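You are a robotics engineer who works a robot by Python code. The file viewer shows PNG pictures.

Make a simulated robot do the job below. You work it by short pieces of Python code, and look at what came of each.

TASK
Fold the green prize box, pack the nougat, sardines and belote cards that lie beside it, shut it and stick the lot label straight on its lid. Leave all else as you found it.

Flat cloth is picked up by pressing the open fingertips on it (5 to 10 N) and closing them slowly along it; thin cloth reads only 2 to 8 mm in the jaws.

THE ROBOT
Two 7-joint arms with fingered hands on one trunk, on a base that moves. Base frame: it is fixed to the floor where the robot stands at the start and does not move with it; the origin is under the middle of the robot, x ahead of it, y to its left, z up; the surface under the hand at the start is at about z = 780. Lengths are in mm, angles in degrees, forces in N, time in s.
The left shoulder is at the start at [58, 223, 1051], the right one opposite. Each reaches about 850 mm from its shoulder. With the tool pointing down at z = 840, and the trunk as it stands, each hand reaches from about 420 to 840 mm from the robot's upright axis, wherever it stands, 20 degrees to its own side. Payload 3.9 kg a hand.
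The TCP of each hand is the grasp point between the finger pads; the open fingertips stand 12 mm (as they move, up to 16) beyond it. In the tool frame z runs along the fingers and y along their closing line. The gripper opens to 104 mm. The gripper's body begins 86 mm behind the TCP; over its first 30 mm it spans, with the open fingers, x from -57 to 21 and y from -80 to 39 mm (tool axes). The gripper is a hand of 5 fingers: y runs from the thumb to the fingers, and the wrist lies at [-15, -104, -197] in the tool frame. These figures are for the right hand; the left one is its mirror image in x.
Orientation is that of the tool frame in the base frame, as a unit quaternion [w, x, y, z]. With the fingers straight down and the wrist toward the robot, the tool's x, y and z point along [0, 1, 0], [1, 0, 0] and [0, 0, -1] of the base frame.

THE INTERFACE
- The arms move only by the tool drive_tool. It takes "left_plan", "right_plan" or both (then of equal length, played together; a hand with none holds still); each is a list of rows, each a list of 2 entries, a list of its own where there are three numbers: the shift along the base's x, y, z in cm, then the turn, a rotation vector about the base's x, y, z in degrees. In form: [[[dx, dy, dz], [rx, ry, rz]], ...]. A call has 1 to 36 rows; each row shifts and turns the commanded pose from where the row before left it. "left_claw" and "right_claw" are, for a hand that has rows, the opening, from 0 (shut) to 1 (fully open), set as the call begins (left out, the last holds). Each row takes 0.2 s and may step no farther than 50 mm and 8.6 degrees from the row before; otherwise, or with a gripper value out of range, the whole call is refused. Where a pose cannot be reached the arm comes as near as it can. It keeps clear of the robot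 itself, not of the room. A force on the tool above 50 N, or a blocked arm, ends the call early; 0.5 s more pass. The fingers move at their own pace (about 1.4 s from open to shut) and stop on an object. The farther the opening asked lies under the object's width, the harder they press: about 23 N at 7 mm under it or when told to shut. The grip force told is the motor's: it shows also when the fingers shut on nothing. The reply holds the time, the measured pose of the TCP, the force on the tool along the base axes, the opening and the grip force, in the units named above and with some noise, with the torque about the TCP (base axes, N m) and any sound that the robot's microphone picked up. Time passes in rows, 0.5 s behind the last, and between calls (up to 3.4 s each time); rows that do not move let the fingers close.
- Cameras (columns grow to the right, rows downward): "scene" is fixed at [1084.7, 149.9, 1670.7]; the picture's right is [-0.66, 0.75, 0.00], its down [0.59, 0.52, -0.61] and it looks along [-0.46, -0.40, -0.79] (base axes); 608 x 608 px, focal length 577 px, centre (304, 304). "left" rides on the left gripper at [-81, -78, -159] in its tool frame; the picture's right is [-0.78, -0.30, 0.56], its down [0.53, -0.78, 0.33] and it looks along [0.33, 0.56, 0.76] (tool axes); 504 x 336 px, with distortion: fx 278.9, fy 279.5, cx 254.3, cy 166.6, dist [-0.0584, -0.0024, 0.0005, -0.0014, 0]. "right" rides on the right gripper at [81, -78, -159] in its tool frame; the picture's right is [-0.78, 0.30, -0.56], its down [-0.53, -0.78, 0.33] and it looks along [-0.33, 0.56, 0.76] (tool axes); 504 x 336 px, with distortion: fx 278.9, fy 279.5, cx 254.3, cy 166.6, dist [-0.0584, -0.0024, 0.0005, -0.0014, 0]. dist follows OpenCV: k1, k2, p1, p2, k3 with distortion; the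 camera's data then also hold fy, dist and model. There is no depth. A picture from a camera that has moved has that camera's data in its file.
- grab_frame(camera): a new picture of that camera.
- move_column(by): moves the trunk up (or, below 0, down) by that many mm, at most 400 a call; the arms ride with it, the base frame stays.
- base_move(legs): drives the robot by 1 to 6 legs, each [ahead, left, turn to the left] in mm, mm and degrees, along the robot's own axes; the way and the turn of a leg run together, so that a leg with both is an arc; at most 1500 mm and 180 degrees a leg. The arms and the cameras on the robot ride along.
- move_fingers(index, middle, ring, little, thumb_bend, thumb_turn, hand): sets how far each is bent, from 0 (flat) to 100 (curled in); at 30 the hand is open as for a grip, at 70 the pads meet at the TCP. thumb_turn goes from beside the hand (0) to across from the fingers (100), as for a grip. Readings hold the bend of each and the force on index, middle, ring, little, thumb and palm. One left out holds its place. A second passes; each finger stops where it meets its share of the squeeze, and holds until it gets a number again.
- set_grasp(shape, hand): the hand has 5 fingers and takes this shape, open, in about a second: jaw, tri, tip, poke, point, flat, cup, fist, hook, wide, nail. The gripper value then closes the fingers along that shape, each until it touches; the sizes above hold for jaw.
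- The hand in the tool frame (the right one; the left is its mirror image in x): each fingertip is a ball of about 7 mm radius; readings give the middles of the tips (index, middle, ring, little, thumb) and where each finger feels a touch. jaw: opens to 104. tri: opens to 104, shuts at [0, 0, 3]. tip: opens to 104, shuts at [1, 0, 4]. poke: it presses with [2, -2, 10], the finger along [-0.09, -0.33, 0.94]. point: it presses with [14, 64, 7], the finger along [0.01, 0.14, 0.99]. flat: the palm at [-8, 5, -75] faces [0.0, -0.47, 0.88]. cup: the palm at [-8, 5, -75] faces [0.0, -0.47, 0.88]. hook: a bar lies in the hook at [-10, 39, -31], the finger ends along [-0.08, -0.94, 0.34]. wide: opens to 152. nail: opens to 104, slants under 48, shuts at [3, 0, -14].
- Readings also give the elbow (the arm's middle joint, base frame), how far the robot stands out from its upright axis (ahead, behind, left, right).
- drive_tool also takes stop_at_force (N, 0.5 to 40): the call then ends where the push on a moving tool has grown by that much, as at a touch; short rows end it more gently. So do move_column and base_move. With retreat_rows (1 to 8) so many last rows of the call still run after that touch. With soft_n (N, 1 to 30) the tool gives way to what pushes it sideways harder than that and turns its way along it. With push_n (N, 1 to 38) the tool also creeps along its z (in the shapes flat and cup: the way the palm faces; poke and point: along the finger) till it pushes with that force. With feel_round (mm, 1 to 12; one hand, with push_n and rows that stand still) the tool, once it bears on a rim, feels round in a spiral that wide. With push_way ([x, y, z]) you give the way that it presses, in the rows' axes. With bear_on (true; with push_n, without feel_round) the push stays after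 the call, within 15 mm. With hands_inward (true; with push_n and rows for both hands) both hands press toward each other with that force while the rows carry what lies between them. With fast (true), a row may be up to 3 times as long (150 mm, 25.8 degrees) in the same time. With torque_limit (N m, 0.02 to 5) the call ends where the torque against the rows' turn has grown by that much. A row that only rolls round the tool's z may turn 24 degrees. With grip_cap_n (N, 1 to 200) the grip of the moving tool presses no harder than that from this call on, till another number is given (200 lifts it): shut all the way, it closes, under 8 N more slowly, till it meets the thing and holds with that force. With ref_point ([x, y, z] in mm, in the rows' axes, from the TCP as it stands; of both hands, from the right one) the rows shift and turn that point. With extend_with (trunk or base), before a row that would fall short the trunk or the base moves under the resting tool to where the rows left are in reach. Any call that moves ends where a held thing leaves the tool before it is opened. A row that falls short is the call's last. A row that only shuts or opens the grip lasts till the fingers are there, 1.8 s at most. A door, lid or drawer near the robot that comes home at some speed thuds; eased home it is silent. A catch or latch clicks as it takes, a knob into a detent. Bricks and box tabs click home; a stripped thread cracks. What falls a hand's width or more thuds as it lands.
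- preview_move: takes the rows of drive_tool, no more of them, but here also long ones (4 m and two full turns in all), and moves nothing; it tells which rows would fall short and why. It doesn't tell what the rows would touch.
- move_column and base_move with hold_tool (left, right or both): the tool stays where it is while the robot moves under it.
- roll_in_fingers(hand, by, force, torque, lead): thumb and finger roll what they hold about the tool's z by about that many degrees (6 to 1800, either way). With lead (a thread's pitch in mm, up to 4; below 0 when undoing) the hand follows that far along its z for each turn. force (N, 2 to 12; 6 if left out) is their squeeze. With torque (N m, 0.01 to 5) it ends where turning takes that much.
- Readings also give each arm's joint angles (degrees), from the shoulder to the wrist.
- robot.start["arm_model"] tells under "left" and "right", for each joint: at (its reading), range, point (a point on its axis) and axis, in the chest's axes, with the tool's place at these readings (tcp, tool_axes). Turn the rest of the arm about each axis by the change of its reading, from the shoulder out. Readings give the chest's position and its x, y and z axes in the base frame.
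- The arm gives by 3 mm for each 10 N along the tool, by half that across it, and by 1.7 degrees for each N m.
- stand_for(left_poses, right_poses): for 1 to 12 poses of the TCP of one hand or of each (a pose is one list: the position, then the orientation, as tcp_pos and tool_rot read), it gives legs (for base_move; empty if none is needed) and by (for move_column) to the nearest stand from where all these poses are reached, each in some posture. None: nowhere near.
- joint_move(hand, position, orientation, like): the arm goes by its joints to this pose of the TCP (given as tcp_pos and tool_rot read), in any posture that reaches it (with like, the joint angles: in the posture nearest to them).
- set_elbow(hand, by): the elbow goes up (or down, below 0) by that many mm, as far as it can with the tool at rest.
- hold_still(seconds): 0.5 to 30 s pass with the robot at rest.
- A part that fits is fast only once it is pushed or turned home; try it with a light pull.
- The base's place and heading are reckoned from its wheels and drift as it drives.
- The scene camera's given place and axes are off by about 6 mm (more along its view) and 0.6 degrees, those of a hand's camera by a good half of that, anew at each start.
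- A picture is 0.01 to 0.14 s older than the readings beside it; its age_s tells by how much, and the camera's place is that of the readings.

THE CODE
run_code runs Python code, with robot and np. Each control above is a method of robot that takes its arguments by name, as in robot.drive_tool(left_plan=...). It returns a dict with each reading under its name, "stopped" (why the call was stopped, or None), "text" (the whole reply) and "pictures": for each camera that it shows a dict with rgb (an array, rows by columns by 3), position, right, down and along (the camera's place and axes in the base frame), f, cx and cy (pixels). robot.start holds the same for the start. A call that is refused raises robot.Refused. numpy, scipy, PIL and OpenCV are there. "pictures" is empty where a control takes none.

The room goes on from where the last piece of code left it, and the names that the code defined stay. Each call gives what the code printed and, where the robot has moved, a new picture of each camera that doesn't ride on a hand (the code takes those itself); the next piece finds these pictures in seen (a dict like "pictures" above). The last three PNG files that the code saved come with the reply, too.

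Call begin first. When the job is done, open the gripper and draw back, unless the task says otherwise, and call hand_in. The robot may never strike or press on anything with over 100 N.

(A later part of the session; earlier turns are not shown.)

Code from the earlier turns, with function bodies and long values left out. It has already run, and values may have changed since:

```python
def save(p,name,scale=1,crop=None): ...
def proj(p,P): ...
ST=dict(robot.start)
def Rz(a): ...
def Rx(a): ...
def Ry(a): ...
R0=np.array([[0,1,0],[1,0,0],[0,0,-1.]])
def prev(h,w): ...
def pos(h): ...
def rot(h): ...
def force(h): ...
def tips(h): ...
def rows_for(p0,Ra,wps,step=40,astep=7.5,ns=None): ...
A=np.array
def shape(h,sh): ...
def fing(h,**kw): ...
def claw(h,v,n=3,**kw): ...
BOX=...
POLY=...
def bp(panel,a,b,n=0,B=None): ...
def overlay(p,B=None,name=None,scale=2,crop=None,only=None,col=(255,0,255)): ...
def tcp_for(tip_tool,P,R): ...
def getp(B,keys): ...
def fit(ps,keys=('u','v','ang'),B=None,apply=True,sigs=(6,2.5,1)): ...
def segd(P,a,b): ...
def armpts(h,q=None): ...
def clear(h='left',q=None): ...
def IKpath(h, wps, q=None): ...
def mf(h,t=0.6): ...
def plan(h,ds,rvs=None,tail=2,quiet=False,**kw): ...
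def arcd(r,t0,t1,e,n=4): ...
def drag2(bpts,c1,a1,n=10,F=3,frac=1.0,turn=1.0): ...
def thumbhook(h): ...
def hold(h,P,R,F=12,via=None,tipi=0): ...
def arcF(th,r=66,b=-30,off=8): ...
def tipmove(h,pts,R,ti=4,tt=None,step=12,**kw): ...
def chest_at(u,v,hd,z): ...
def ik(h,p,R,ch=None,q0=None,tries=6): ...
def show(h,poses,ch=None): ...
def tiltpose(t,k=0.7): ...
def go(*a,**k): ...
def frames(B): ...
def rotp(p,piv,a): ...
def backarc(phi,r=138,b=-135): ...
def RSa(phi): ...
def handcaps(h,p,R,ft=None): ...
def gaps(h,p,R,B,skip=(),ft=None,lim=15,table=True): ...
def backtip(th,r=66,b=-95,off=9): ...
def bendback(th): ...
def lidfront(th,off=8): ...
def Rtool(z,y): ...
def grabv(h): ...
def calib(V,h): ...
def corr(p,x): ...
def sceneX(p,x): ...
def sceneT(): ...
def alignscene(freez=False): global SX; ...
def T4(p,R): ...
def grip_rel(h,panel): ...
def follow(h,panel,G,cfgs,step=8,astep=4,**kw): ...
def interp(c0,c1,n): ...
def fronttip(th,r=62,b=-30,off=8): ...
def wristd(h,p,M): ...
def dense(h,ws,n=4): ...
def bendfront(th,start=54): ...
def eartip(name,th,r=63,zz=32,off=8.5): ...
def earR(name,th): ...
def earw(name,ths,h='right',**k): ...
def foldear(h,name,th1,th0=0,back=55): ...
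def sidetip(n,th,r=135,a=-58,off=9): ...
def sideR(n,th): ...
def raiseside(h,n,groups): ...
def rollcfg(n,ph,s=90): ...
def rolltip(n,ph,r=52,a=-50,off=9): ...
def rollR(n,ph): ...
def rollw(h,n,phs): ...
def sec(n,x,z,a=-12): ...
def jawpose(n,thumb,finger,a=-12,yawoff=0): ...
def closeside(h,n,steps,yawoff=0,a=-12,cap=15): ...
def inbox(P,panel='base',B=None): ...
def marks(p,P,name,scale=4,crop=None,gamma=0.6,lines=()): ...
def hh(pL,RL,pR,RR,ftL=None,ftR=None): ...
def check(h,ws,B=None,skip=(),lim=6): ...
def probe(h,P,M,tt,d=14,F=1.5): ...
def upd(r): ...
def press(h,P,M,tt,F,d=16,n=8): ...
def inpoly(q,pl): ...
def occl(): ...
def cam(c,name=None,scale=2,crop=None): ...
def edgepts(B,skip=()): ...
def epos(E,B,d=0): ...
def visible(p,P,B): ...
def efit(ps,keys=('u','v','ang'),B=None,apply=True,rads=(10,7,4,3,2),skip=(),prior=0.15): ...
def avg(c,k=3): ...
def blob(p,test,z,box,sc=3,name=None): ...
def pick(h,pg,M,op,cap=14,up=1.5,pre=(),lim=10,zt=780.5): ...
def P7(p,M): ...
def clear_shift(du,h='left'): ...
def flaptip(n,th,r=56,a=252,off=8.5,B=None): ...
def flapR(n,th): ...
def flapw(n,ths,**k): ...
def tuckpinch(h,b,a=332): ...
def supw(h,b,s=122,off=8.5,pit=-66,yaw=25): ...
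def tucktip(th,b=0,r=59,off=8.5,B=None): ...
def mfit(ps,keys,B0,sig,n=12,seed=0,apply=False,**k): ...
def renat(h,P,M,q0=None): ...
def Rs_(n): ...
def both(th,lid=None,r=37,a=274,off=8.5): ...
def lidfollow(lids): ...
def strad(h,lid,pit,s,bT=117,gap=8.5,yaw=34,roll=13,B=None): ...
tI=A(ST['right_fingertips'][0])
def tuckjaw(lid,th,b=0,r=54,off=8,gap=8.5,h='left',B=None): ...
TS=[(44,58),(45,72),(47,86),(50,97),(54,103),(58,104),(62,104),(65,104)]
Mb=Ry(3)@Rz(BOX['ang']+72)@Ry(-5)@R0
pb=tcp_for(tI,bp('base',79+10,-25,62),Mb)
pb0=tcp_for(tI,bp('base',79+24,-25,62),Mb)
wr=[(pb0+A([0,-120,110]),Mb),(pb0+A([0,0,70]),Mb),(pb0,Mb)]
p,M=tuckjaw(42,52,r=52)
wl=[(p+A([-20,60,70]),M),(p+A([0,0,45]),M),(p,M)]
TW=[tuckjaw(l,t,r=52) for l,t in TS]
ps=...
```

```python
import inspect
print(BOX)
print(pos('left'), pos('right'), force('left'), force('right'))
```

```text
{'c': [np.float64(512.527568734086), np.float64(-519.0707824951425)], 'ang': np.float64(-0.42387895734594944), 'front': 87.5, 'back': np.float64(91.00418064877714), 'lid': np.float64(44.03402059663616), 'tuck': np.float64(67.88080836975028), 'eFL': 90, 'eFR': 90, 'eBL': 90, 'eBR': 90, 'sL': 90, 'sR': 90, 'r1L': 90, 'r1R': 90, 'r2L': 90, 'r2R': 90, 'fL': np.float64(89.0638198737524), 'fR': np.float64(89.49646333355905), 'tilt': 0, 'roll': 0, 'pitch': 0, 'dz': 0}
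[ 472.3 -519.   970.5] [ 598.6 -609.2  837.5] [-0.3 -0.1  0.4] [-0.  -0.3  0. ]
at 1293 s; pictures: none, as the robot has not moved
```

```python
pS=sceneT(); pL=avg('left'); pR=avg('right')
overlay(pL,None,'l.png',2); overlay(pR,None,'r.png',2)
c=proj(pS,A([[512,-519,860]]))[0]; print(c)
x,y=int(c[0]),int(c[1])
overlay(pS,None,'s.png',4,crop=(max(0,x-110),max(0,y-110),x+110,y+110))
print(POLY)
```

```text
[252.7 156.5]
{'base': [(-79, -120), (79, -120), (79, 120), (-79, 120)], 'front': [(-79, -118), (-155, -118), (-155, -10), (-145, 0), (-155, 10), (-155, 118), (-79, 118)], 'back': [(79, -118), (156, -118), (156, 118), (79, 118)], 'lid': [(156, -109.5), (310, -109.5), (310, 109.5), (156, 109.5)], 'tuck': [(310, -105), (362, -104), (376, -98), (381, -85), (381, 85), (376, 98), (362, 104), (310, 105)], 'eFL': [(-82, 118), (-83, 193), (-138, 193), (-151, 168), (-154, 118)], 'eBL': [(82, 118), (83, 193), (138, 193), (151, 168), (154, 118)], 'sL': [(-80, 120), (80, 120), (80, 197), (-80, 197)], 'r1L': [(-77, 197), (77, 197), (76, 204), (-76, 204)], 'r2L': [(-76, 204), (76, 204), (73, 280), (-73, 280)], 'fL': [(159, 109.5), (165, 131), (180, 151), (200, 166), (223, 178), (280, 178), (303, 109.5)], 'eFR': [(-82, -118), (-83, -193), (-138, -193), (-151, -168), (-154, -118)], 'eBR': [(82, -118), (83, -193), (138, -193), (151, -168), (154, -118)], 'sR': [(-80, -120), (80, -120), (80, -197), (-80, -197)], 'r1R': [(-77, -197), (77, -197), (76, -204), (-76, -204)], 'r2R': [(-76, -204), (76, -204), (73, -280), (-73, -280)], 'fR': [(159, -109.5), (165, -131), (180, -151), (200, -166), (223, -178), (280, -178), (303, -109.5)]}
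at 1295 s; pictures: scene, l.png, r.png, s.png
```

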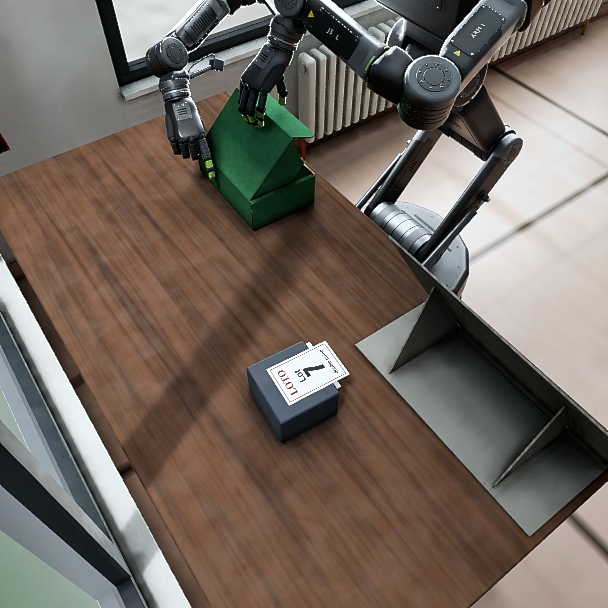

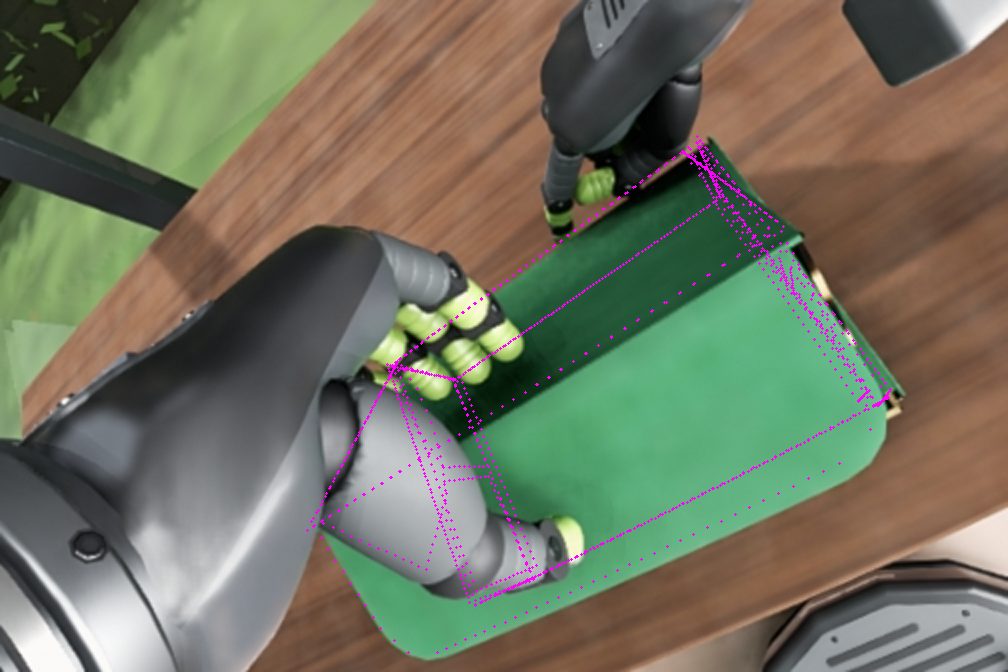

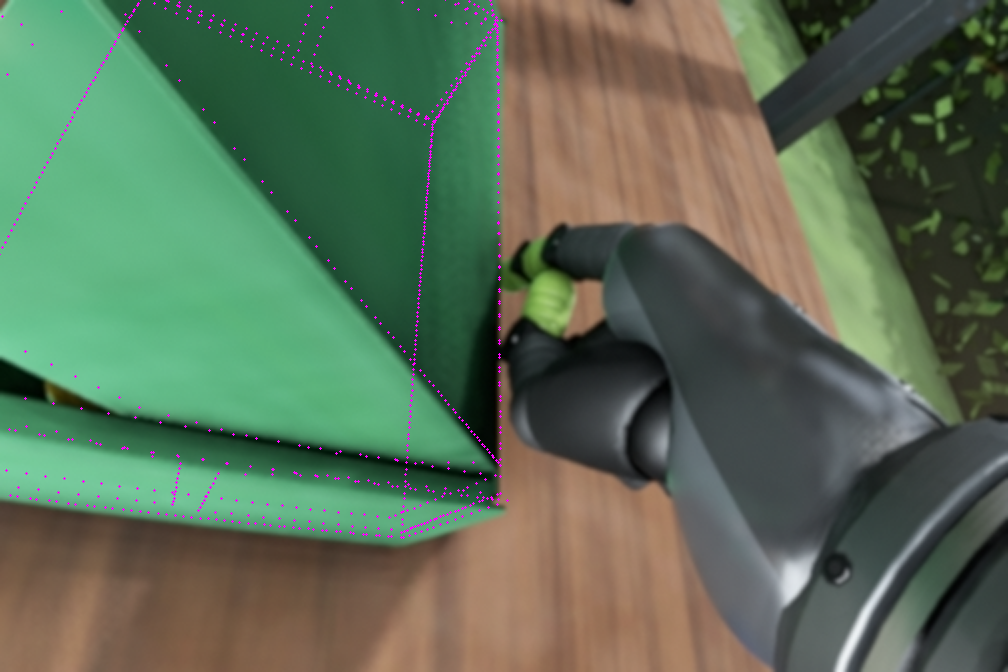

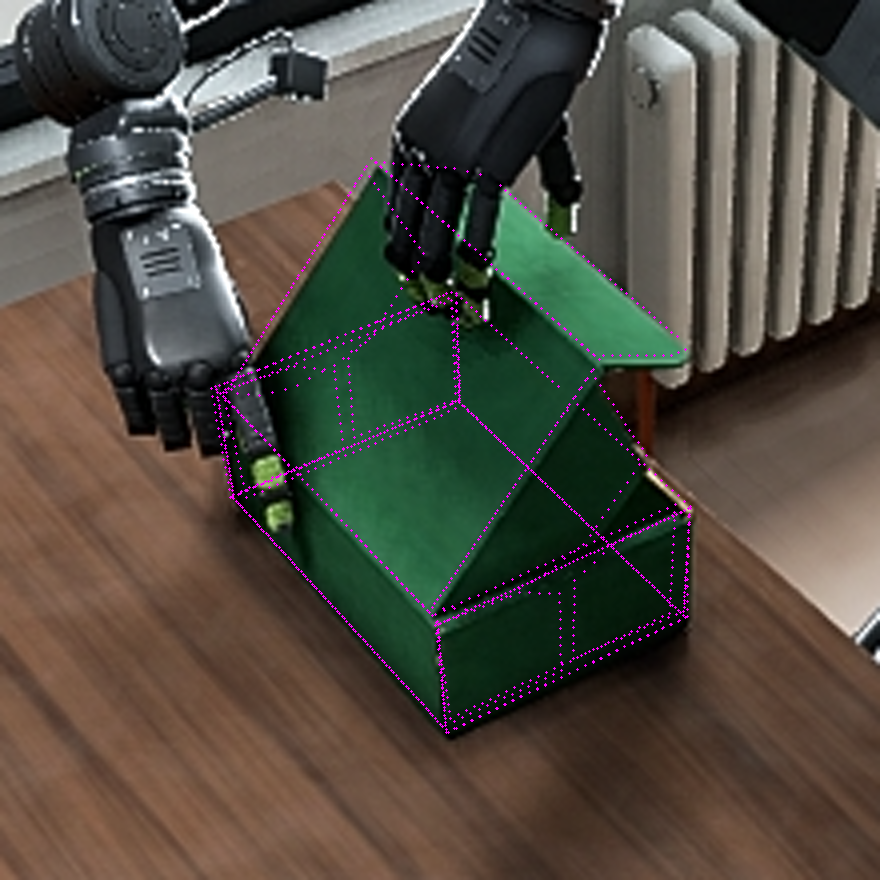

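```python
B=efit([pS,pL,pR],keys=('u','v','ang','lid','tuck'),apply=False)
B2=mfit([pS,pL,pR],('u','v','ang','lid','tuck'),BOX,[2,2,1,2,4],n=8)
print([inbox(t,B=B2) for t in tips('right')])
print([inbox(t,'lid',B=B2) for t in tips('left')])
overlay(pL,B2,'l.png',2); overlay(pR,B2,'r.png',2)
print(mf('right'))
```

```text
efit {'u': 513.6, 'v': -519.8, 'ang': -1.3, 'lid': 46.2, 'tuck': 63.8} n [426, 180, 207] med 0.31
mfit 0.452 {'u': 513.5, 'v': -519.9, 'ang': -1.4, 'lid': 46.2, 'tuck': 63.9}
[array([ 93.3, -23.2,  62.4]), array([  96.3, -101.7,  113.4]), array([ 109.9, -109.6,  116.3]), array([ 121. , -113.5,  121.4]), array([ 87.8, -51.6,  93.8])]
[array([287. ,  -5.3, -18.9]), array([287. ,  11.2, -19.1]), array([289. ,  27.9, -22.3]), array([293.8,  43.4, -34.3]), array([350.1,  -0.9,  21.1])]
[-0.1  0.2  0.2]
at 1295 s; pictures: scene, l.png, r.png
```

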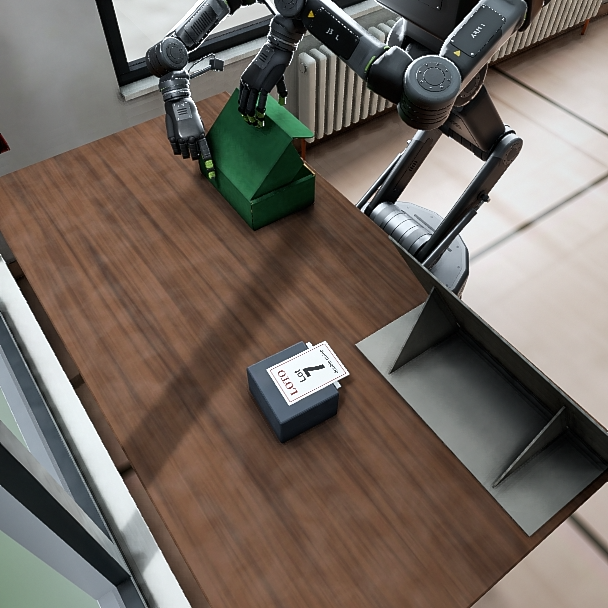

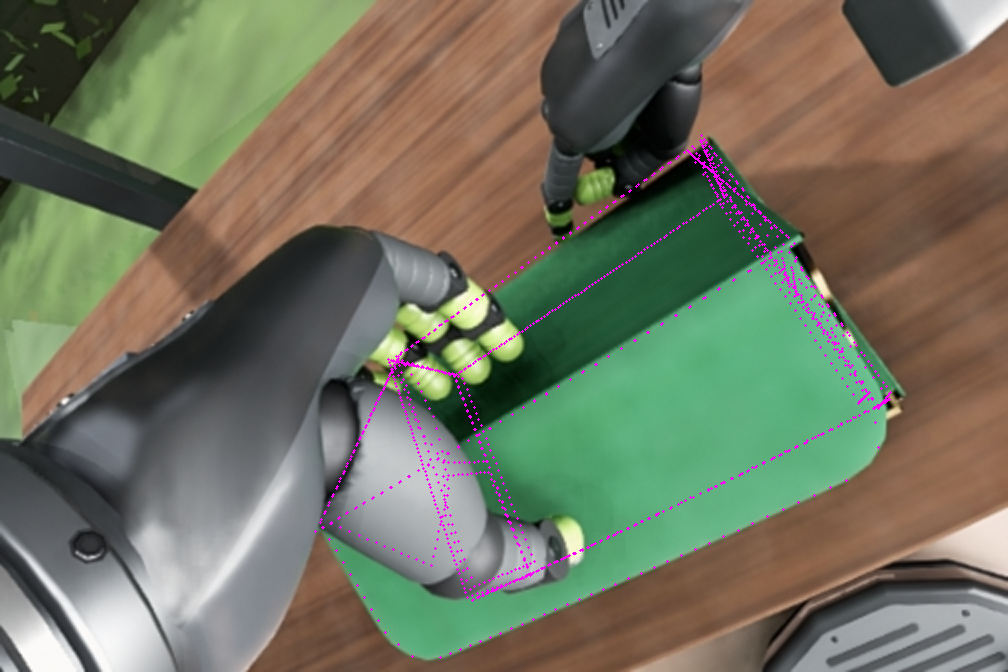

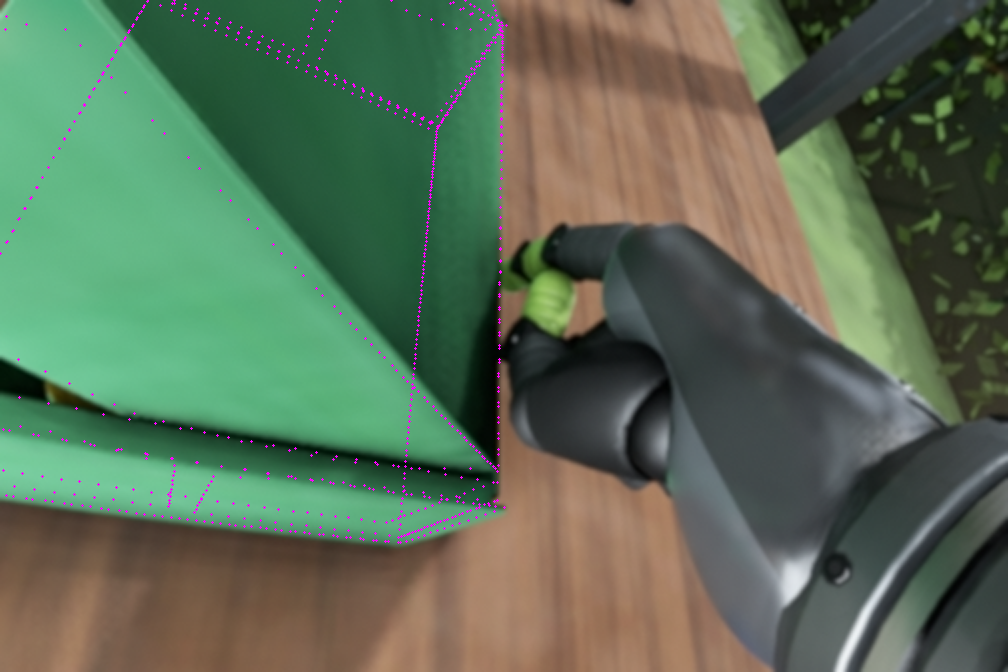

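```python
BOX.update(B2)
It=tips('right')[0]; tt=rot('right').T@(It-pos('right'))
M=Rz(8)@rot('right')
tgt=bp('base',89.5,-4,62)
p=tcp_for(tt,tgt,M); p0=p+A([6,0,0])
print(pos('right'),p0,p, hh(pos('left'),rot('left'),p,M))
TS=[(44,58),(45,72),(47,86),(50,97),(54,103),(58,104),(62,104),(65,104)]
for l,t in TS+[(75,70),(88,60)]:
    pl,Ml=tuckjaw(l,t,r=52); print(l,t,pl.round(),hh(pl,Ml,p,M))
print(prev('right',[(p0,M),(p,M)]) if False else '')
```

```text
[ 598.6 -609.2  837.5] [ 610.2 -590.4  837.1] [ 604.2 -590.4  837.1] (96, 'f0b', 'palm0')
44 58 [ 468. -519.  963.] (98, 'f0b', 'palm0')
45 72 [ 468. -519.  953.] (96, 'f0b', 'palm0')
47 86 [ 471. -519.  941.] (92, 'f0b', 'palm0')
50 97 [ 473. -519.  928.] (89, 'f0b', 'palm0')
54 103 [ 473. -519.  917.] (88, 'f0b', 'palm0')
58 104 [ 470. -519.  908.] (91, 'f0b', 'f0a')
62 104 [ 467. -519.  899.] (93, 'f0b', 'f0a')
65 104 [ 465. -519.  893.] (95, 'f0b', 'f0a')
75 70 [ 436. -518.  880.] (121, 'f0b', 'th_b')
88 60 [ 431. -518.  847.] (127, 'f0b', 'th_b')

at 1295 s; pictures: none, as the robot has not moved
```

```python
go(right=[(pos('right')+A([6,0,0]),rot('right')),(p0,M)],step=6,astep=3,stop_at_force=2,tail=1)
r=go(right=(p,M),step=1.2,stop_at_force=1.2,tail=1)
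print([inbox(t) for t in tips('right')], ST.get('right_touch'))
pR=cam('right'); overlay(pR,None,'r.png',2)
```

```text
right p [ 610.6 -589.6  836.8] F [ 0.5 -1.5  0.2] op 28.2 ff [0.0, 0.1, 0.1, 0.1, 0.0, 0.0] elb [ 324. -791. 1089.]
right p [ 604.  -589.6  837.4] F [ 0.  -0.2 -0.3] op 28.2 ff [0.1, 0.0, 0.1, 0.0, 0.1, 0.1] elb [ 321. -804. 1085.]
[array([89.1, -3.2, 62.3]), array([103.3, -80.4, 113.3]), array([117.9, -86.4, 116.1]), array([129.5, -88.6, 121.2]), array([ 87.7, -32. ,  93.7])] None
at 1299 s; pictures: scene, r.png
```

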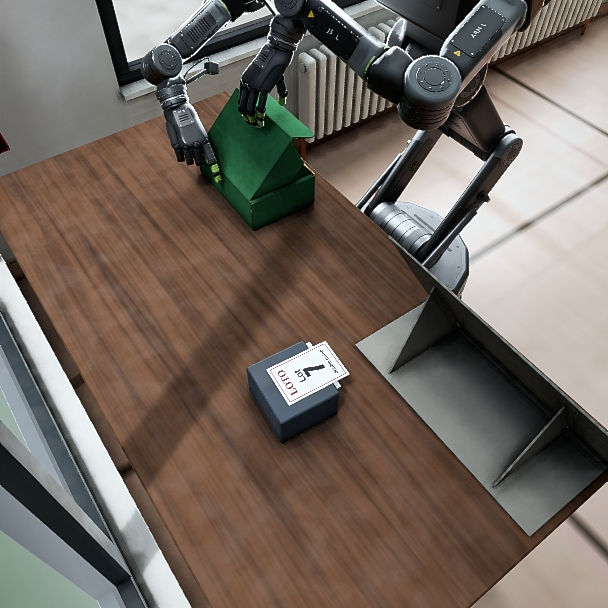

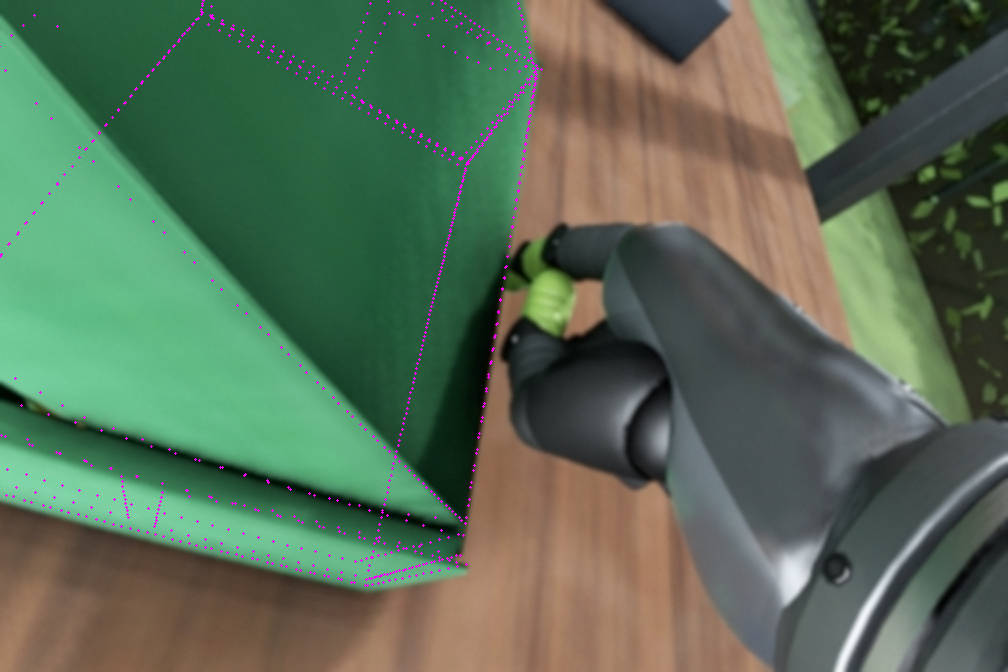

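```python
TS=[(45,58),(46,72),(47.5,86),(50,97)]
TW=[tuckjaw(l,t,r=52) for l,t in TS]
print(robot.preview_move(left_plan=rows_for(pos('left'),rot('left'),TW+[tuckjaw(l,t,r=52) for l,t in [(54,103),(58,104),(62,104),(65,104)]],1e4,170)[0])['text'].split('\n')[0])
for w in TW:
    r=go(left=w,step=4,astep=2.5,stop_at_force=9,tail=0)
    print('   R',force('right').round(1))
    if r['stopped']: break
pS=sceneT(); pL=cam('left'); pR=cam('right')
B=mfit([pS,pL,pR],('u','v','ang','lid','tuck'),dict(BOX,lid=50,tuck=97),[2,2,1,3,4],n=8)
overlay(pL,B,'l.png',2); overlay(pR,B,'r.png',2); overlay(pS,B,'s.png',4,crop=(142,46,362,266))
```

```text
every row is in reach
left p [ 463.6 -518.   961.8] F [1.  0.3 0.8] op 60.1 ff [0.5, 0.5, 0.0, 0.0, 0.0, 0.0] elb [ 315. -209. 1097.]
   R [ 0.4  0.4 -0.7]
left p [ 468.  -518.8  950.5] F [-0.6  0.3  1.8] op 60.5 ff [0.0, 0.1, 0.0, 0.0, 1.4, 0.0] elb [ 310. -201. 1088.]
   R [0.1 0.2 0.5]
left p [ 469.5 -518.9  940.3] F [-0.9  0.4  2.2] op 60.5 ff [0.1, 0.0, 0.1, 0.0, 2.5, 0.0] elb [ 307. -200. 1080.]
   R [-0.1 -0.2  1. ]
left p [ 471.8 -519.9  927.7] F [-2.  -0.8  1.8] op 59.4 ff [0.1, 0.1, 0.0, 0.1, 2.9, 0.0] elb [ 304. -198. 1067.]
   R [ 0.8 -0.2  0.1]
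mfit 0.471 {'u': 512.0, 'v': -518.8, 'ang': -1.5, 'lid': 51.4, 'tuck': 96.1}
at 1304 s; pictures: scene, l.png, r.png, s.png
```

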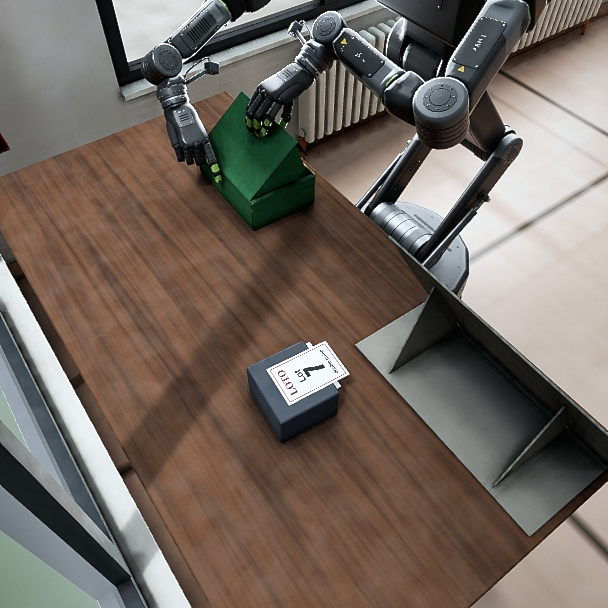

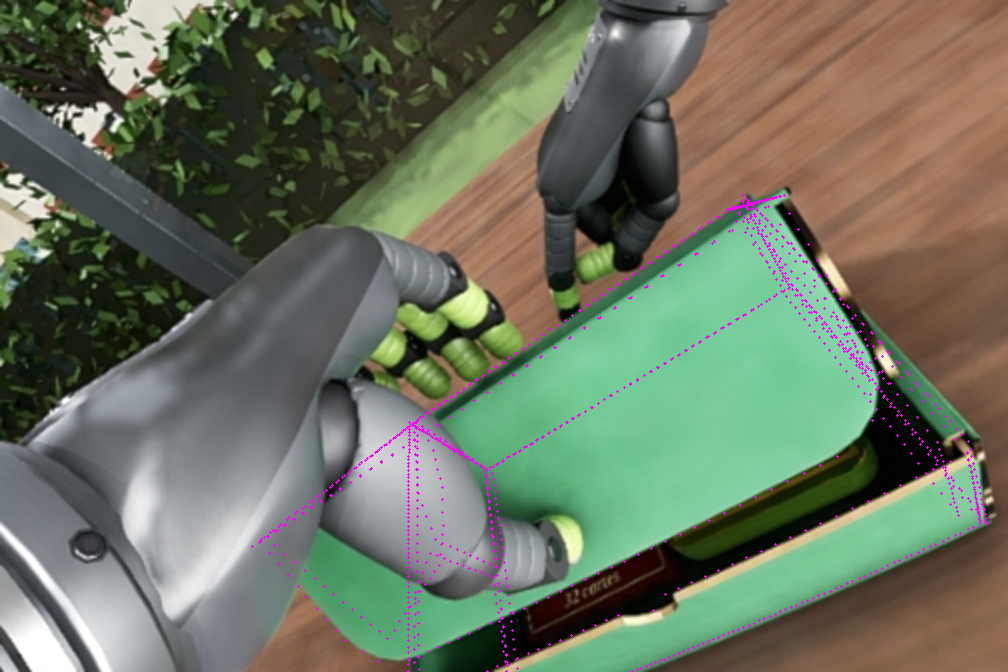

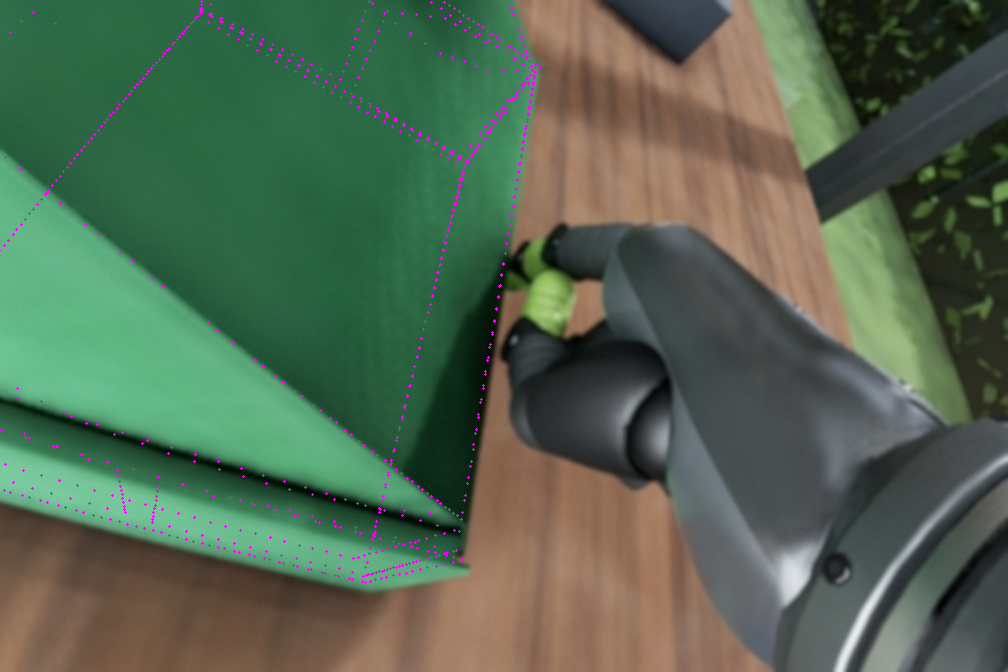

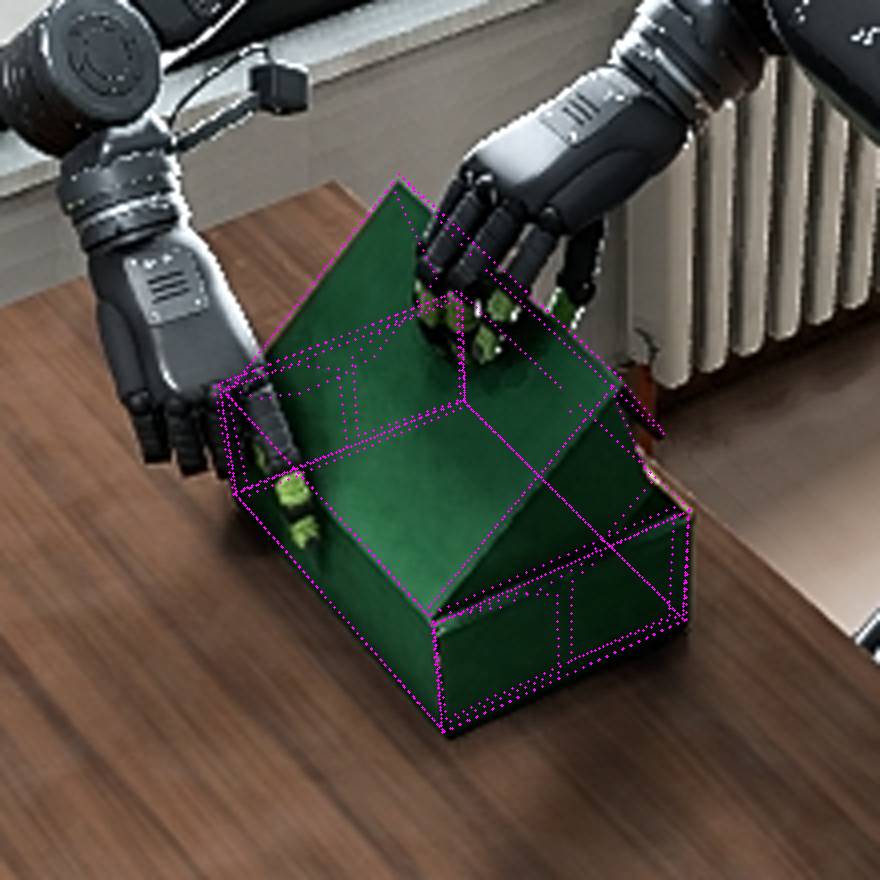

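```python
for l,t in [(54,103),(58,105)]:
    r=go(left=tuckjaw(l,t,r=52),step=3,astep=2,stop_at_force=9)
    print('   R',force('right').round(1))
    if r['stopped']: break
pS=sceneT(); pL=avg('left'); pR=cam('right')
B=mfit([pS,pL,pR],('u','v','ang','lid','tuck','front'),dict(BOX,lid=58,tuck=104),[2,2,1,3,4,2],n=8)
print('tuck tip',inbox(bp('tuck',381,0,0,B),B=B),'front top',inbox(bp('front',-155,50,0,B),B=B))
overlay(pL,B,'l.png',2); save(pL,'l0.png',2) if False else None; overlay(pS,B,'s.png',4,crop=(142,46,362,266))
```

```text
left p [ 472.6 -518.2  917.8] F [-1.9 -0.8  2.3] op 60.7 ff [0.0, 0.0, 0.1, 0.1, 3.0, 0.1] elb [ 295. -195. 1062.]
   R [-1.3  0.1  0.7]
left p [ 470.7 -518.   908.3] F [-2.  -0.4  1.7] op 59.7 ff [0.0, 0.2, 0.0, 0.0, 2.4, 0.0] elb [ 294. -194. 1054.]
   R [-0.7 -0.4  0.2]
mfit 0.441 {'u': 515.2, 'v': -518.5, 'ang': -1.7, 'lid': 59.3, 'tuck': 102.3, 'front': 87.3}
tuck tip [-77.3   0.   85.6] front top [-82.6  50.   75.9]
at 1308 s; pictures: scene, l.png, s.png
```

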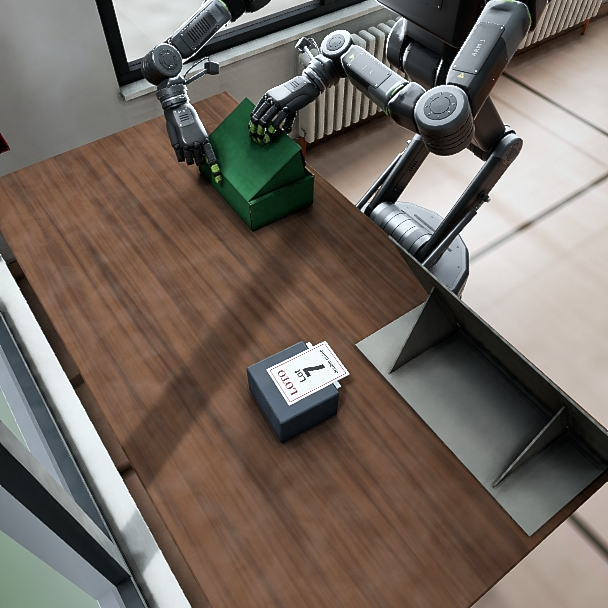

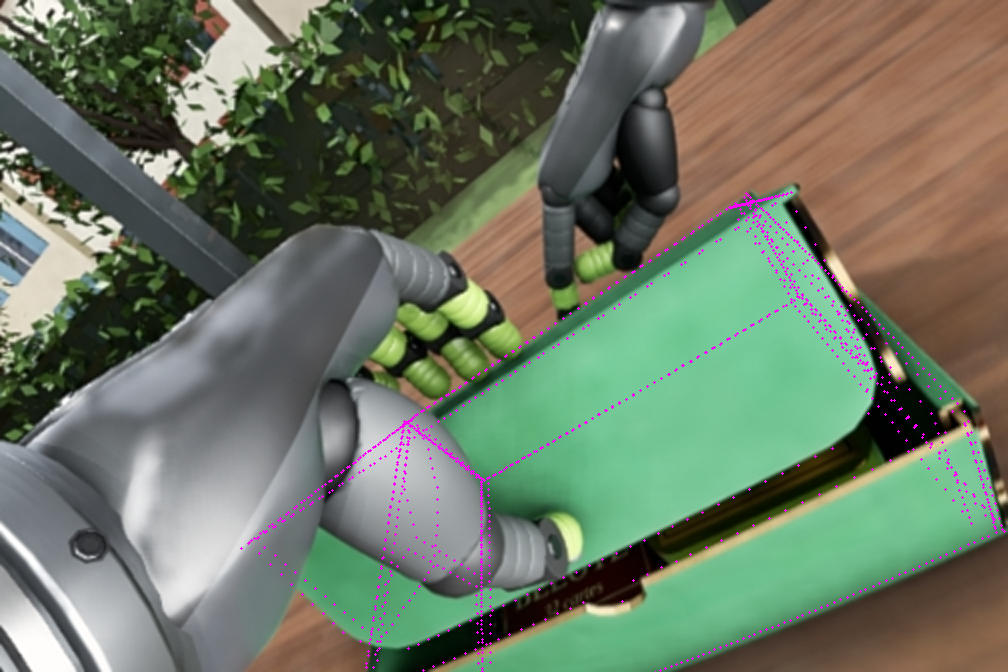

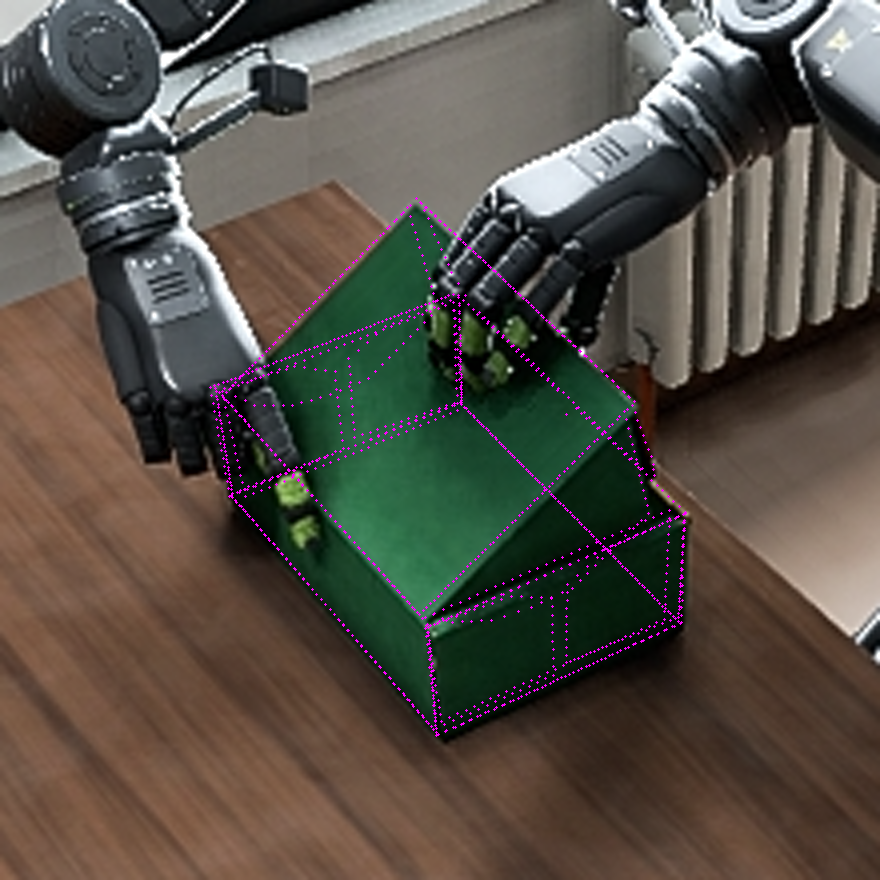

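```python
BOX.update(c=[514.8,-518.8],ang=-1.6)
for l,t in [(59,106),(62,106),(65,105)]:
    r=go(left=tuckjaw(l,t,r=52),step=2,astep=1.5,stop_at_force=4)
    print('   R',force('right').round(1))
    if r['stopped']: break
pS=sceneT(); pL=avg('left'); pR=cam('right')
B=mfit([pS,pL,pR],('u','v','ang','lid','tuck','front'),dict(BOX,lid=65,tuck=104),[2,2,1,3,4,2],n=8)
print('tuck tip',inbox(bp('tuck',381,0,0,B),B=B),'front top',inbox(bp('front',-155,50,0,B),B=B), 'thumb',inbox(tips('left')[4],B=B))
marks(pL,[],'l.png',2,gamma=0.8); overlay(pS,B,'s.png',4,crop=(142,46,362,266))
```

```text
left p [ 472.3 -518.9  906.6] F [-2.6  0.9  3.5] op 56.0 ff [2.8, 1.7, 0.2, 0.0, 3.2, 0.0] elb [ 292. -197. 1056.]
   R [ 0.4 -0.5  1. ]
left p [ 469.3 -515.2  898.3] F [-1.9 -1.3  1.2] op 58.5 ff [0.2, 0.1, 0.1, 0.1, 2.3, 0.0] elb [ 290. -196. 1039.]
  off target left [ 2.3  2.  -2.3] 0.6
   R [-0.5 -0.   0.4]
left p [ 467.3 -515.5  894.6] F [-0.9  0.1  2.5] op 58.7 ff [0.9, 0.5, 0.5, 0.0, 1.8, 0.0] elb [ 286. -194. 1038.]
   R [ 0.5 -0.7 -0.3]
mfit 0.425 {'u': 515.6, 'v': -518.2, 'ang': -1.8, 'lid': 65.6, 'tuck': 103.0, 'front': 86.6}
tuck tip [-76.5   0.   68.3] front top [-83.5  50.   75.9] thumb [-79.1   1.3  90.5]
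at 1312 s; pictures: scene, l.png, s.png
```

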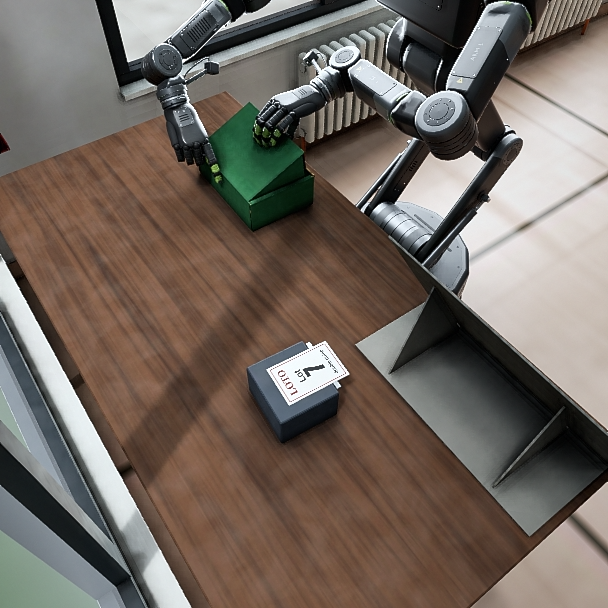

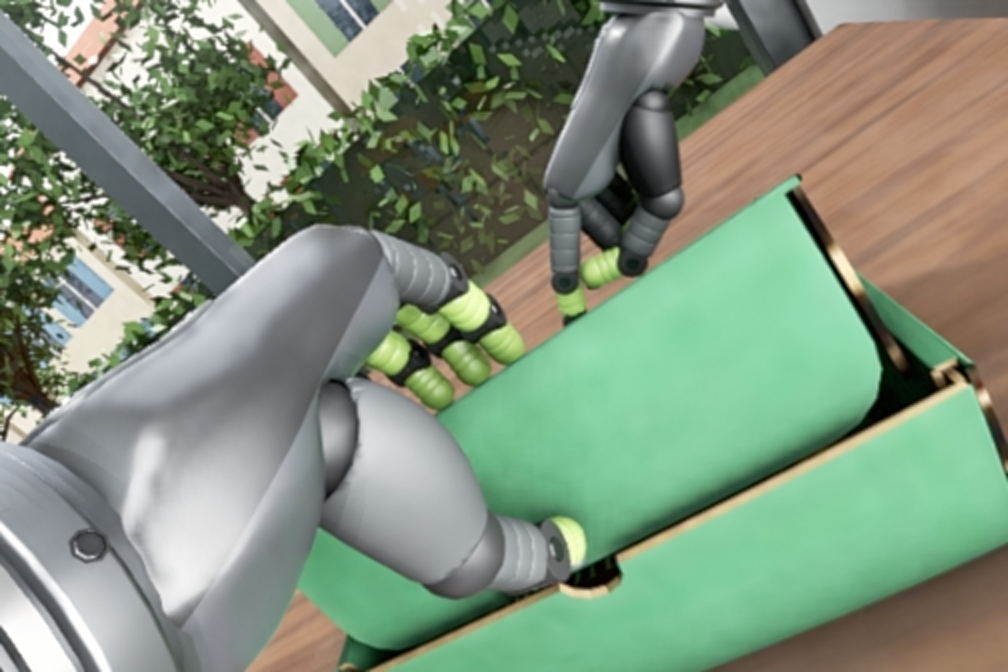

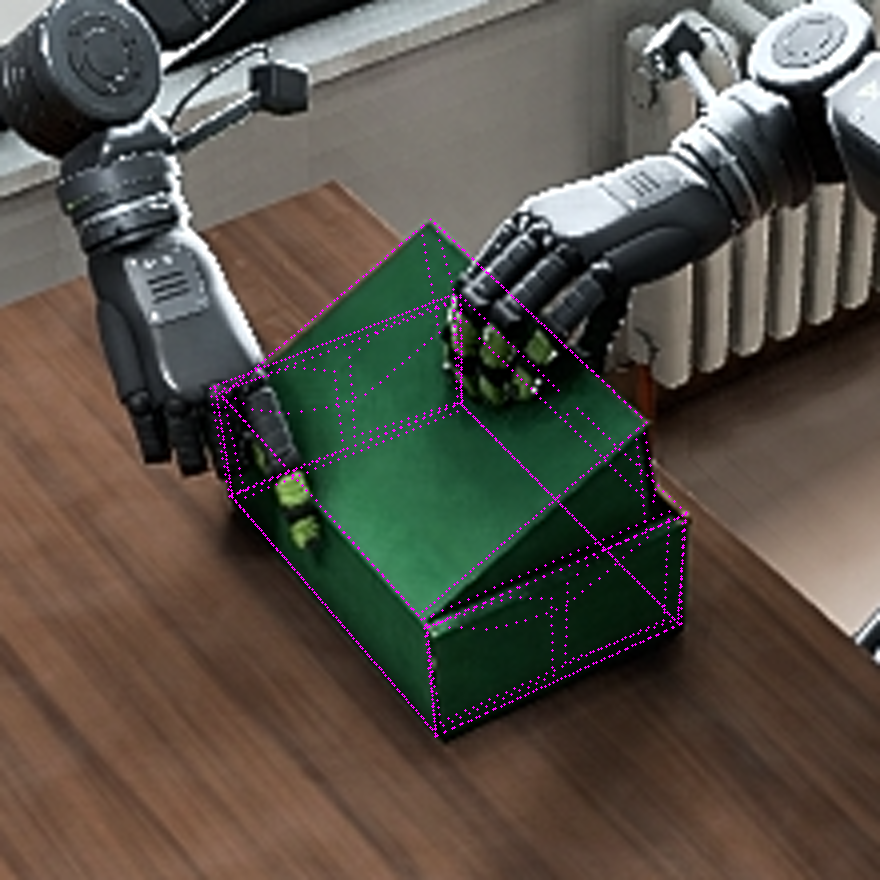

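```python
BOX.update(c=[515.2,-518.4],ang=-1.7,lid=65.5,tuck=103)
ft=A(ST['left_fingertips'])
print(ft)
for l,t in [(65,105),(66,100),(67,92),(68,84),(70,74),(73,64),(77,58),(82,56),(87,56),(90,56)]:
    p_,M_=tuckjaw(l,t,r=52); Bq=dict(BOX,lid=l)
    print(l,t,'thumb',inbox(p_+M_@ft[4]),'idx',inbox(p_+M_@ft[0],'lid',Bq),'pitch',np.degrees(np.arctan2(M_[0,2],-M_[2,2])).round(), gaps('left',p_,M_,dict(Bq,tuck=95),lim=5))
```

```text
[[ -6.1  34.9   4. ]
 [ 10.4  35.    4.4]
 [ 27.6  31.8  -0.4]
 [ 42.9  32.5 -11.7]
 [  0.3 -38.3   3.1]]
65 105 thumb [-79.1  -0.   89.5] idx [263.6  -6.4  -8.6] pitch 33.0 [('lid', 'f2b', 0), ('tuck', 'th_b', -8)]
66 100 thumb [-83.6  -0.   88.3] idx [268.6  -6.4  -8.6] pitch 34.0 [('lid', 'f1b', 0), ('tuck', 'th_b', -5)]
67 92 thumb [-90.4  -0.   88.5] idx [275.4  -6.4  -8.6] pitch 35.0 [('lid', 'f1b', 0), ('tuck', 'th_b', 1)]
68 84 thumb [-96.9   0.   89.5] idx [280.7  -6.4  -8.6] pitch 34.0 [('lid', 'f2b', 0)]
70 74 thumb [-104.3   -0.    89.1] idx [285.3  -6.4  -8.6] pitch 32.0 [('lid', 'f1b', 0)]
73 64 thumb [-111.1   -0.    86.1] idx [288.3  -6.4  -8.6] pitch 30.0 [('lid', 'f1b', 1)]
77 58 thumb [-114.9   -0.    77.1] idx [289.5  -6.4  -8.6] pitch 30.0 [('lid', 'f1b', 1)]
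82 56 thumb [-115.4   -0.    61.7] idx [289.8  -6.4  -8.6] pitch 34.0 [('lid', 'f1b', 1)]
87 56 thumb [-113.3   -0.    45. ] idx [289.8  -6.4  -8.6] pitch 39.0 [('lid', 'f1b', 1)]
90 56 thumb [-111.4   -0.    35. ] idx [289.8  -6.4  -8.6] pitch 42.0 [('lid', 'f1b', 1)]
at 1312 s; pictures: none, as the robot has not moved
```

```python
for seg in [[(66,100),(67,92)],[(68,84),(70,74)],[(73,64),(77,58)]]:
    r=go(left=[tuckjaw(l,t,r=52) for l,t in seg],step=3,astep=2,stop_at_force=6)
    print('   R',force('right').round(1))
    if r['stopped']: break
pS=sceneT(); pL=cam('left'); pR=cam('right')
B=mfit([pS,pL,pR],('u','v','ang','lid','tuck','front'),dict(BOX,lid=77,tuck=95),[2,2,1,3,4,2],n=8)
marks(pL,[],'l.png',2,gamma=0.8); marks(pR,[],'r.png',2,gamma=0.8); overlay(pS,B,'s.png',4,crop=(142,46,362,266))
```

```text
left p [ 453.1 -518.3  894.6] F [0.5 0.3 0.2] op 60.5 ff [0.5, 0.4, 0.1, 0.0, 0.1, 0.1] elb [ 282. -196. 1032.]
   R [-0.1 -0.3  0.1]
left p [ 444.  -515.5  890.4] F [2.7 0.  2.2] op 60.3 ff [1.3, 1.5, 0.0, 0.0, 0.0, 0.0] elb [ 280. -196. 1033.]
   R [-0.8 -0.2  0.4]
left p [ 430.9 -516.3  877. ] F [0.4 0.2 3.1] op 59.6 ff [0.5, 1.9, 0.0, 0.0, 0.0, 0.0] elb [ 277. -192. 1028.]
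   R [-0.4  0.1  0. ]
mfit 0.437 {'u': 514.0, 'v': -520.3, 'ang': -1.5, 'lid': 78.3, 'tuck': 89.3, 'front': 86.5}
at 1317 s; pictures: scene, l.png, r.png, s.png
```

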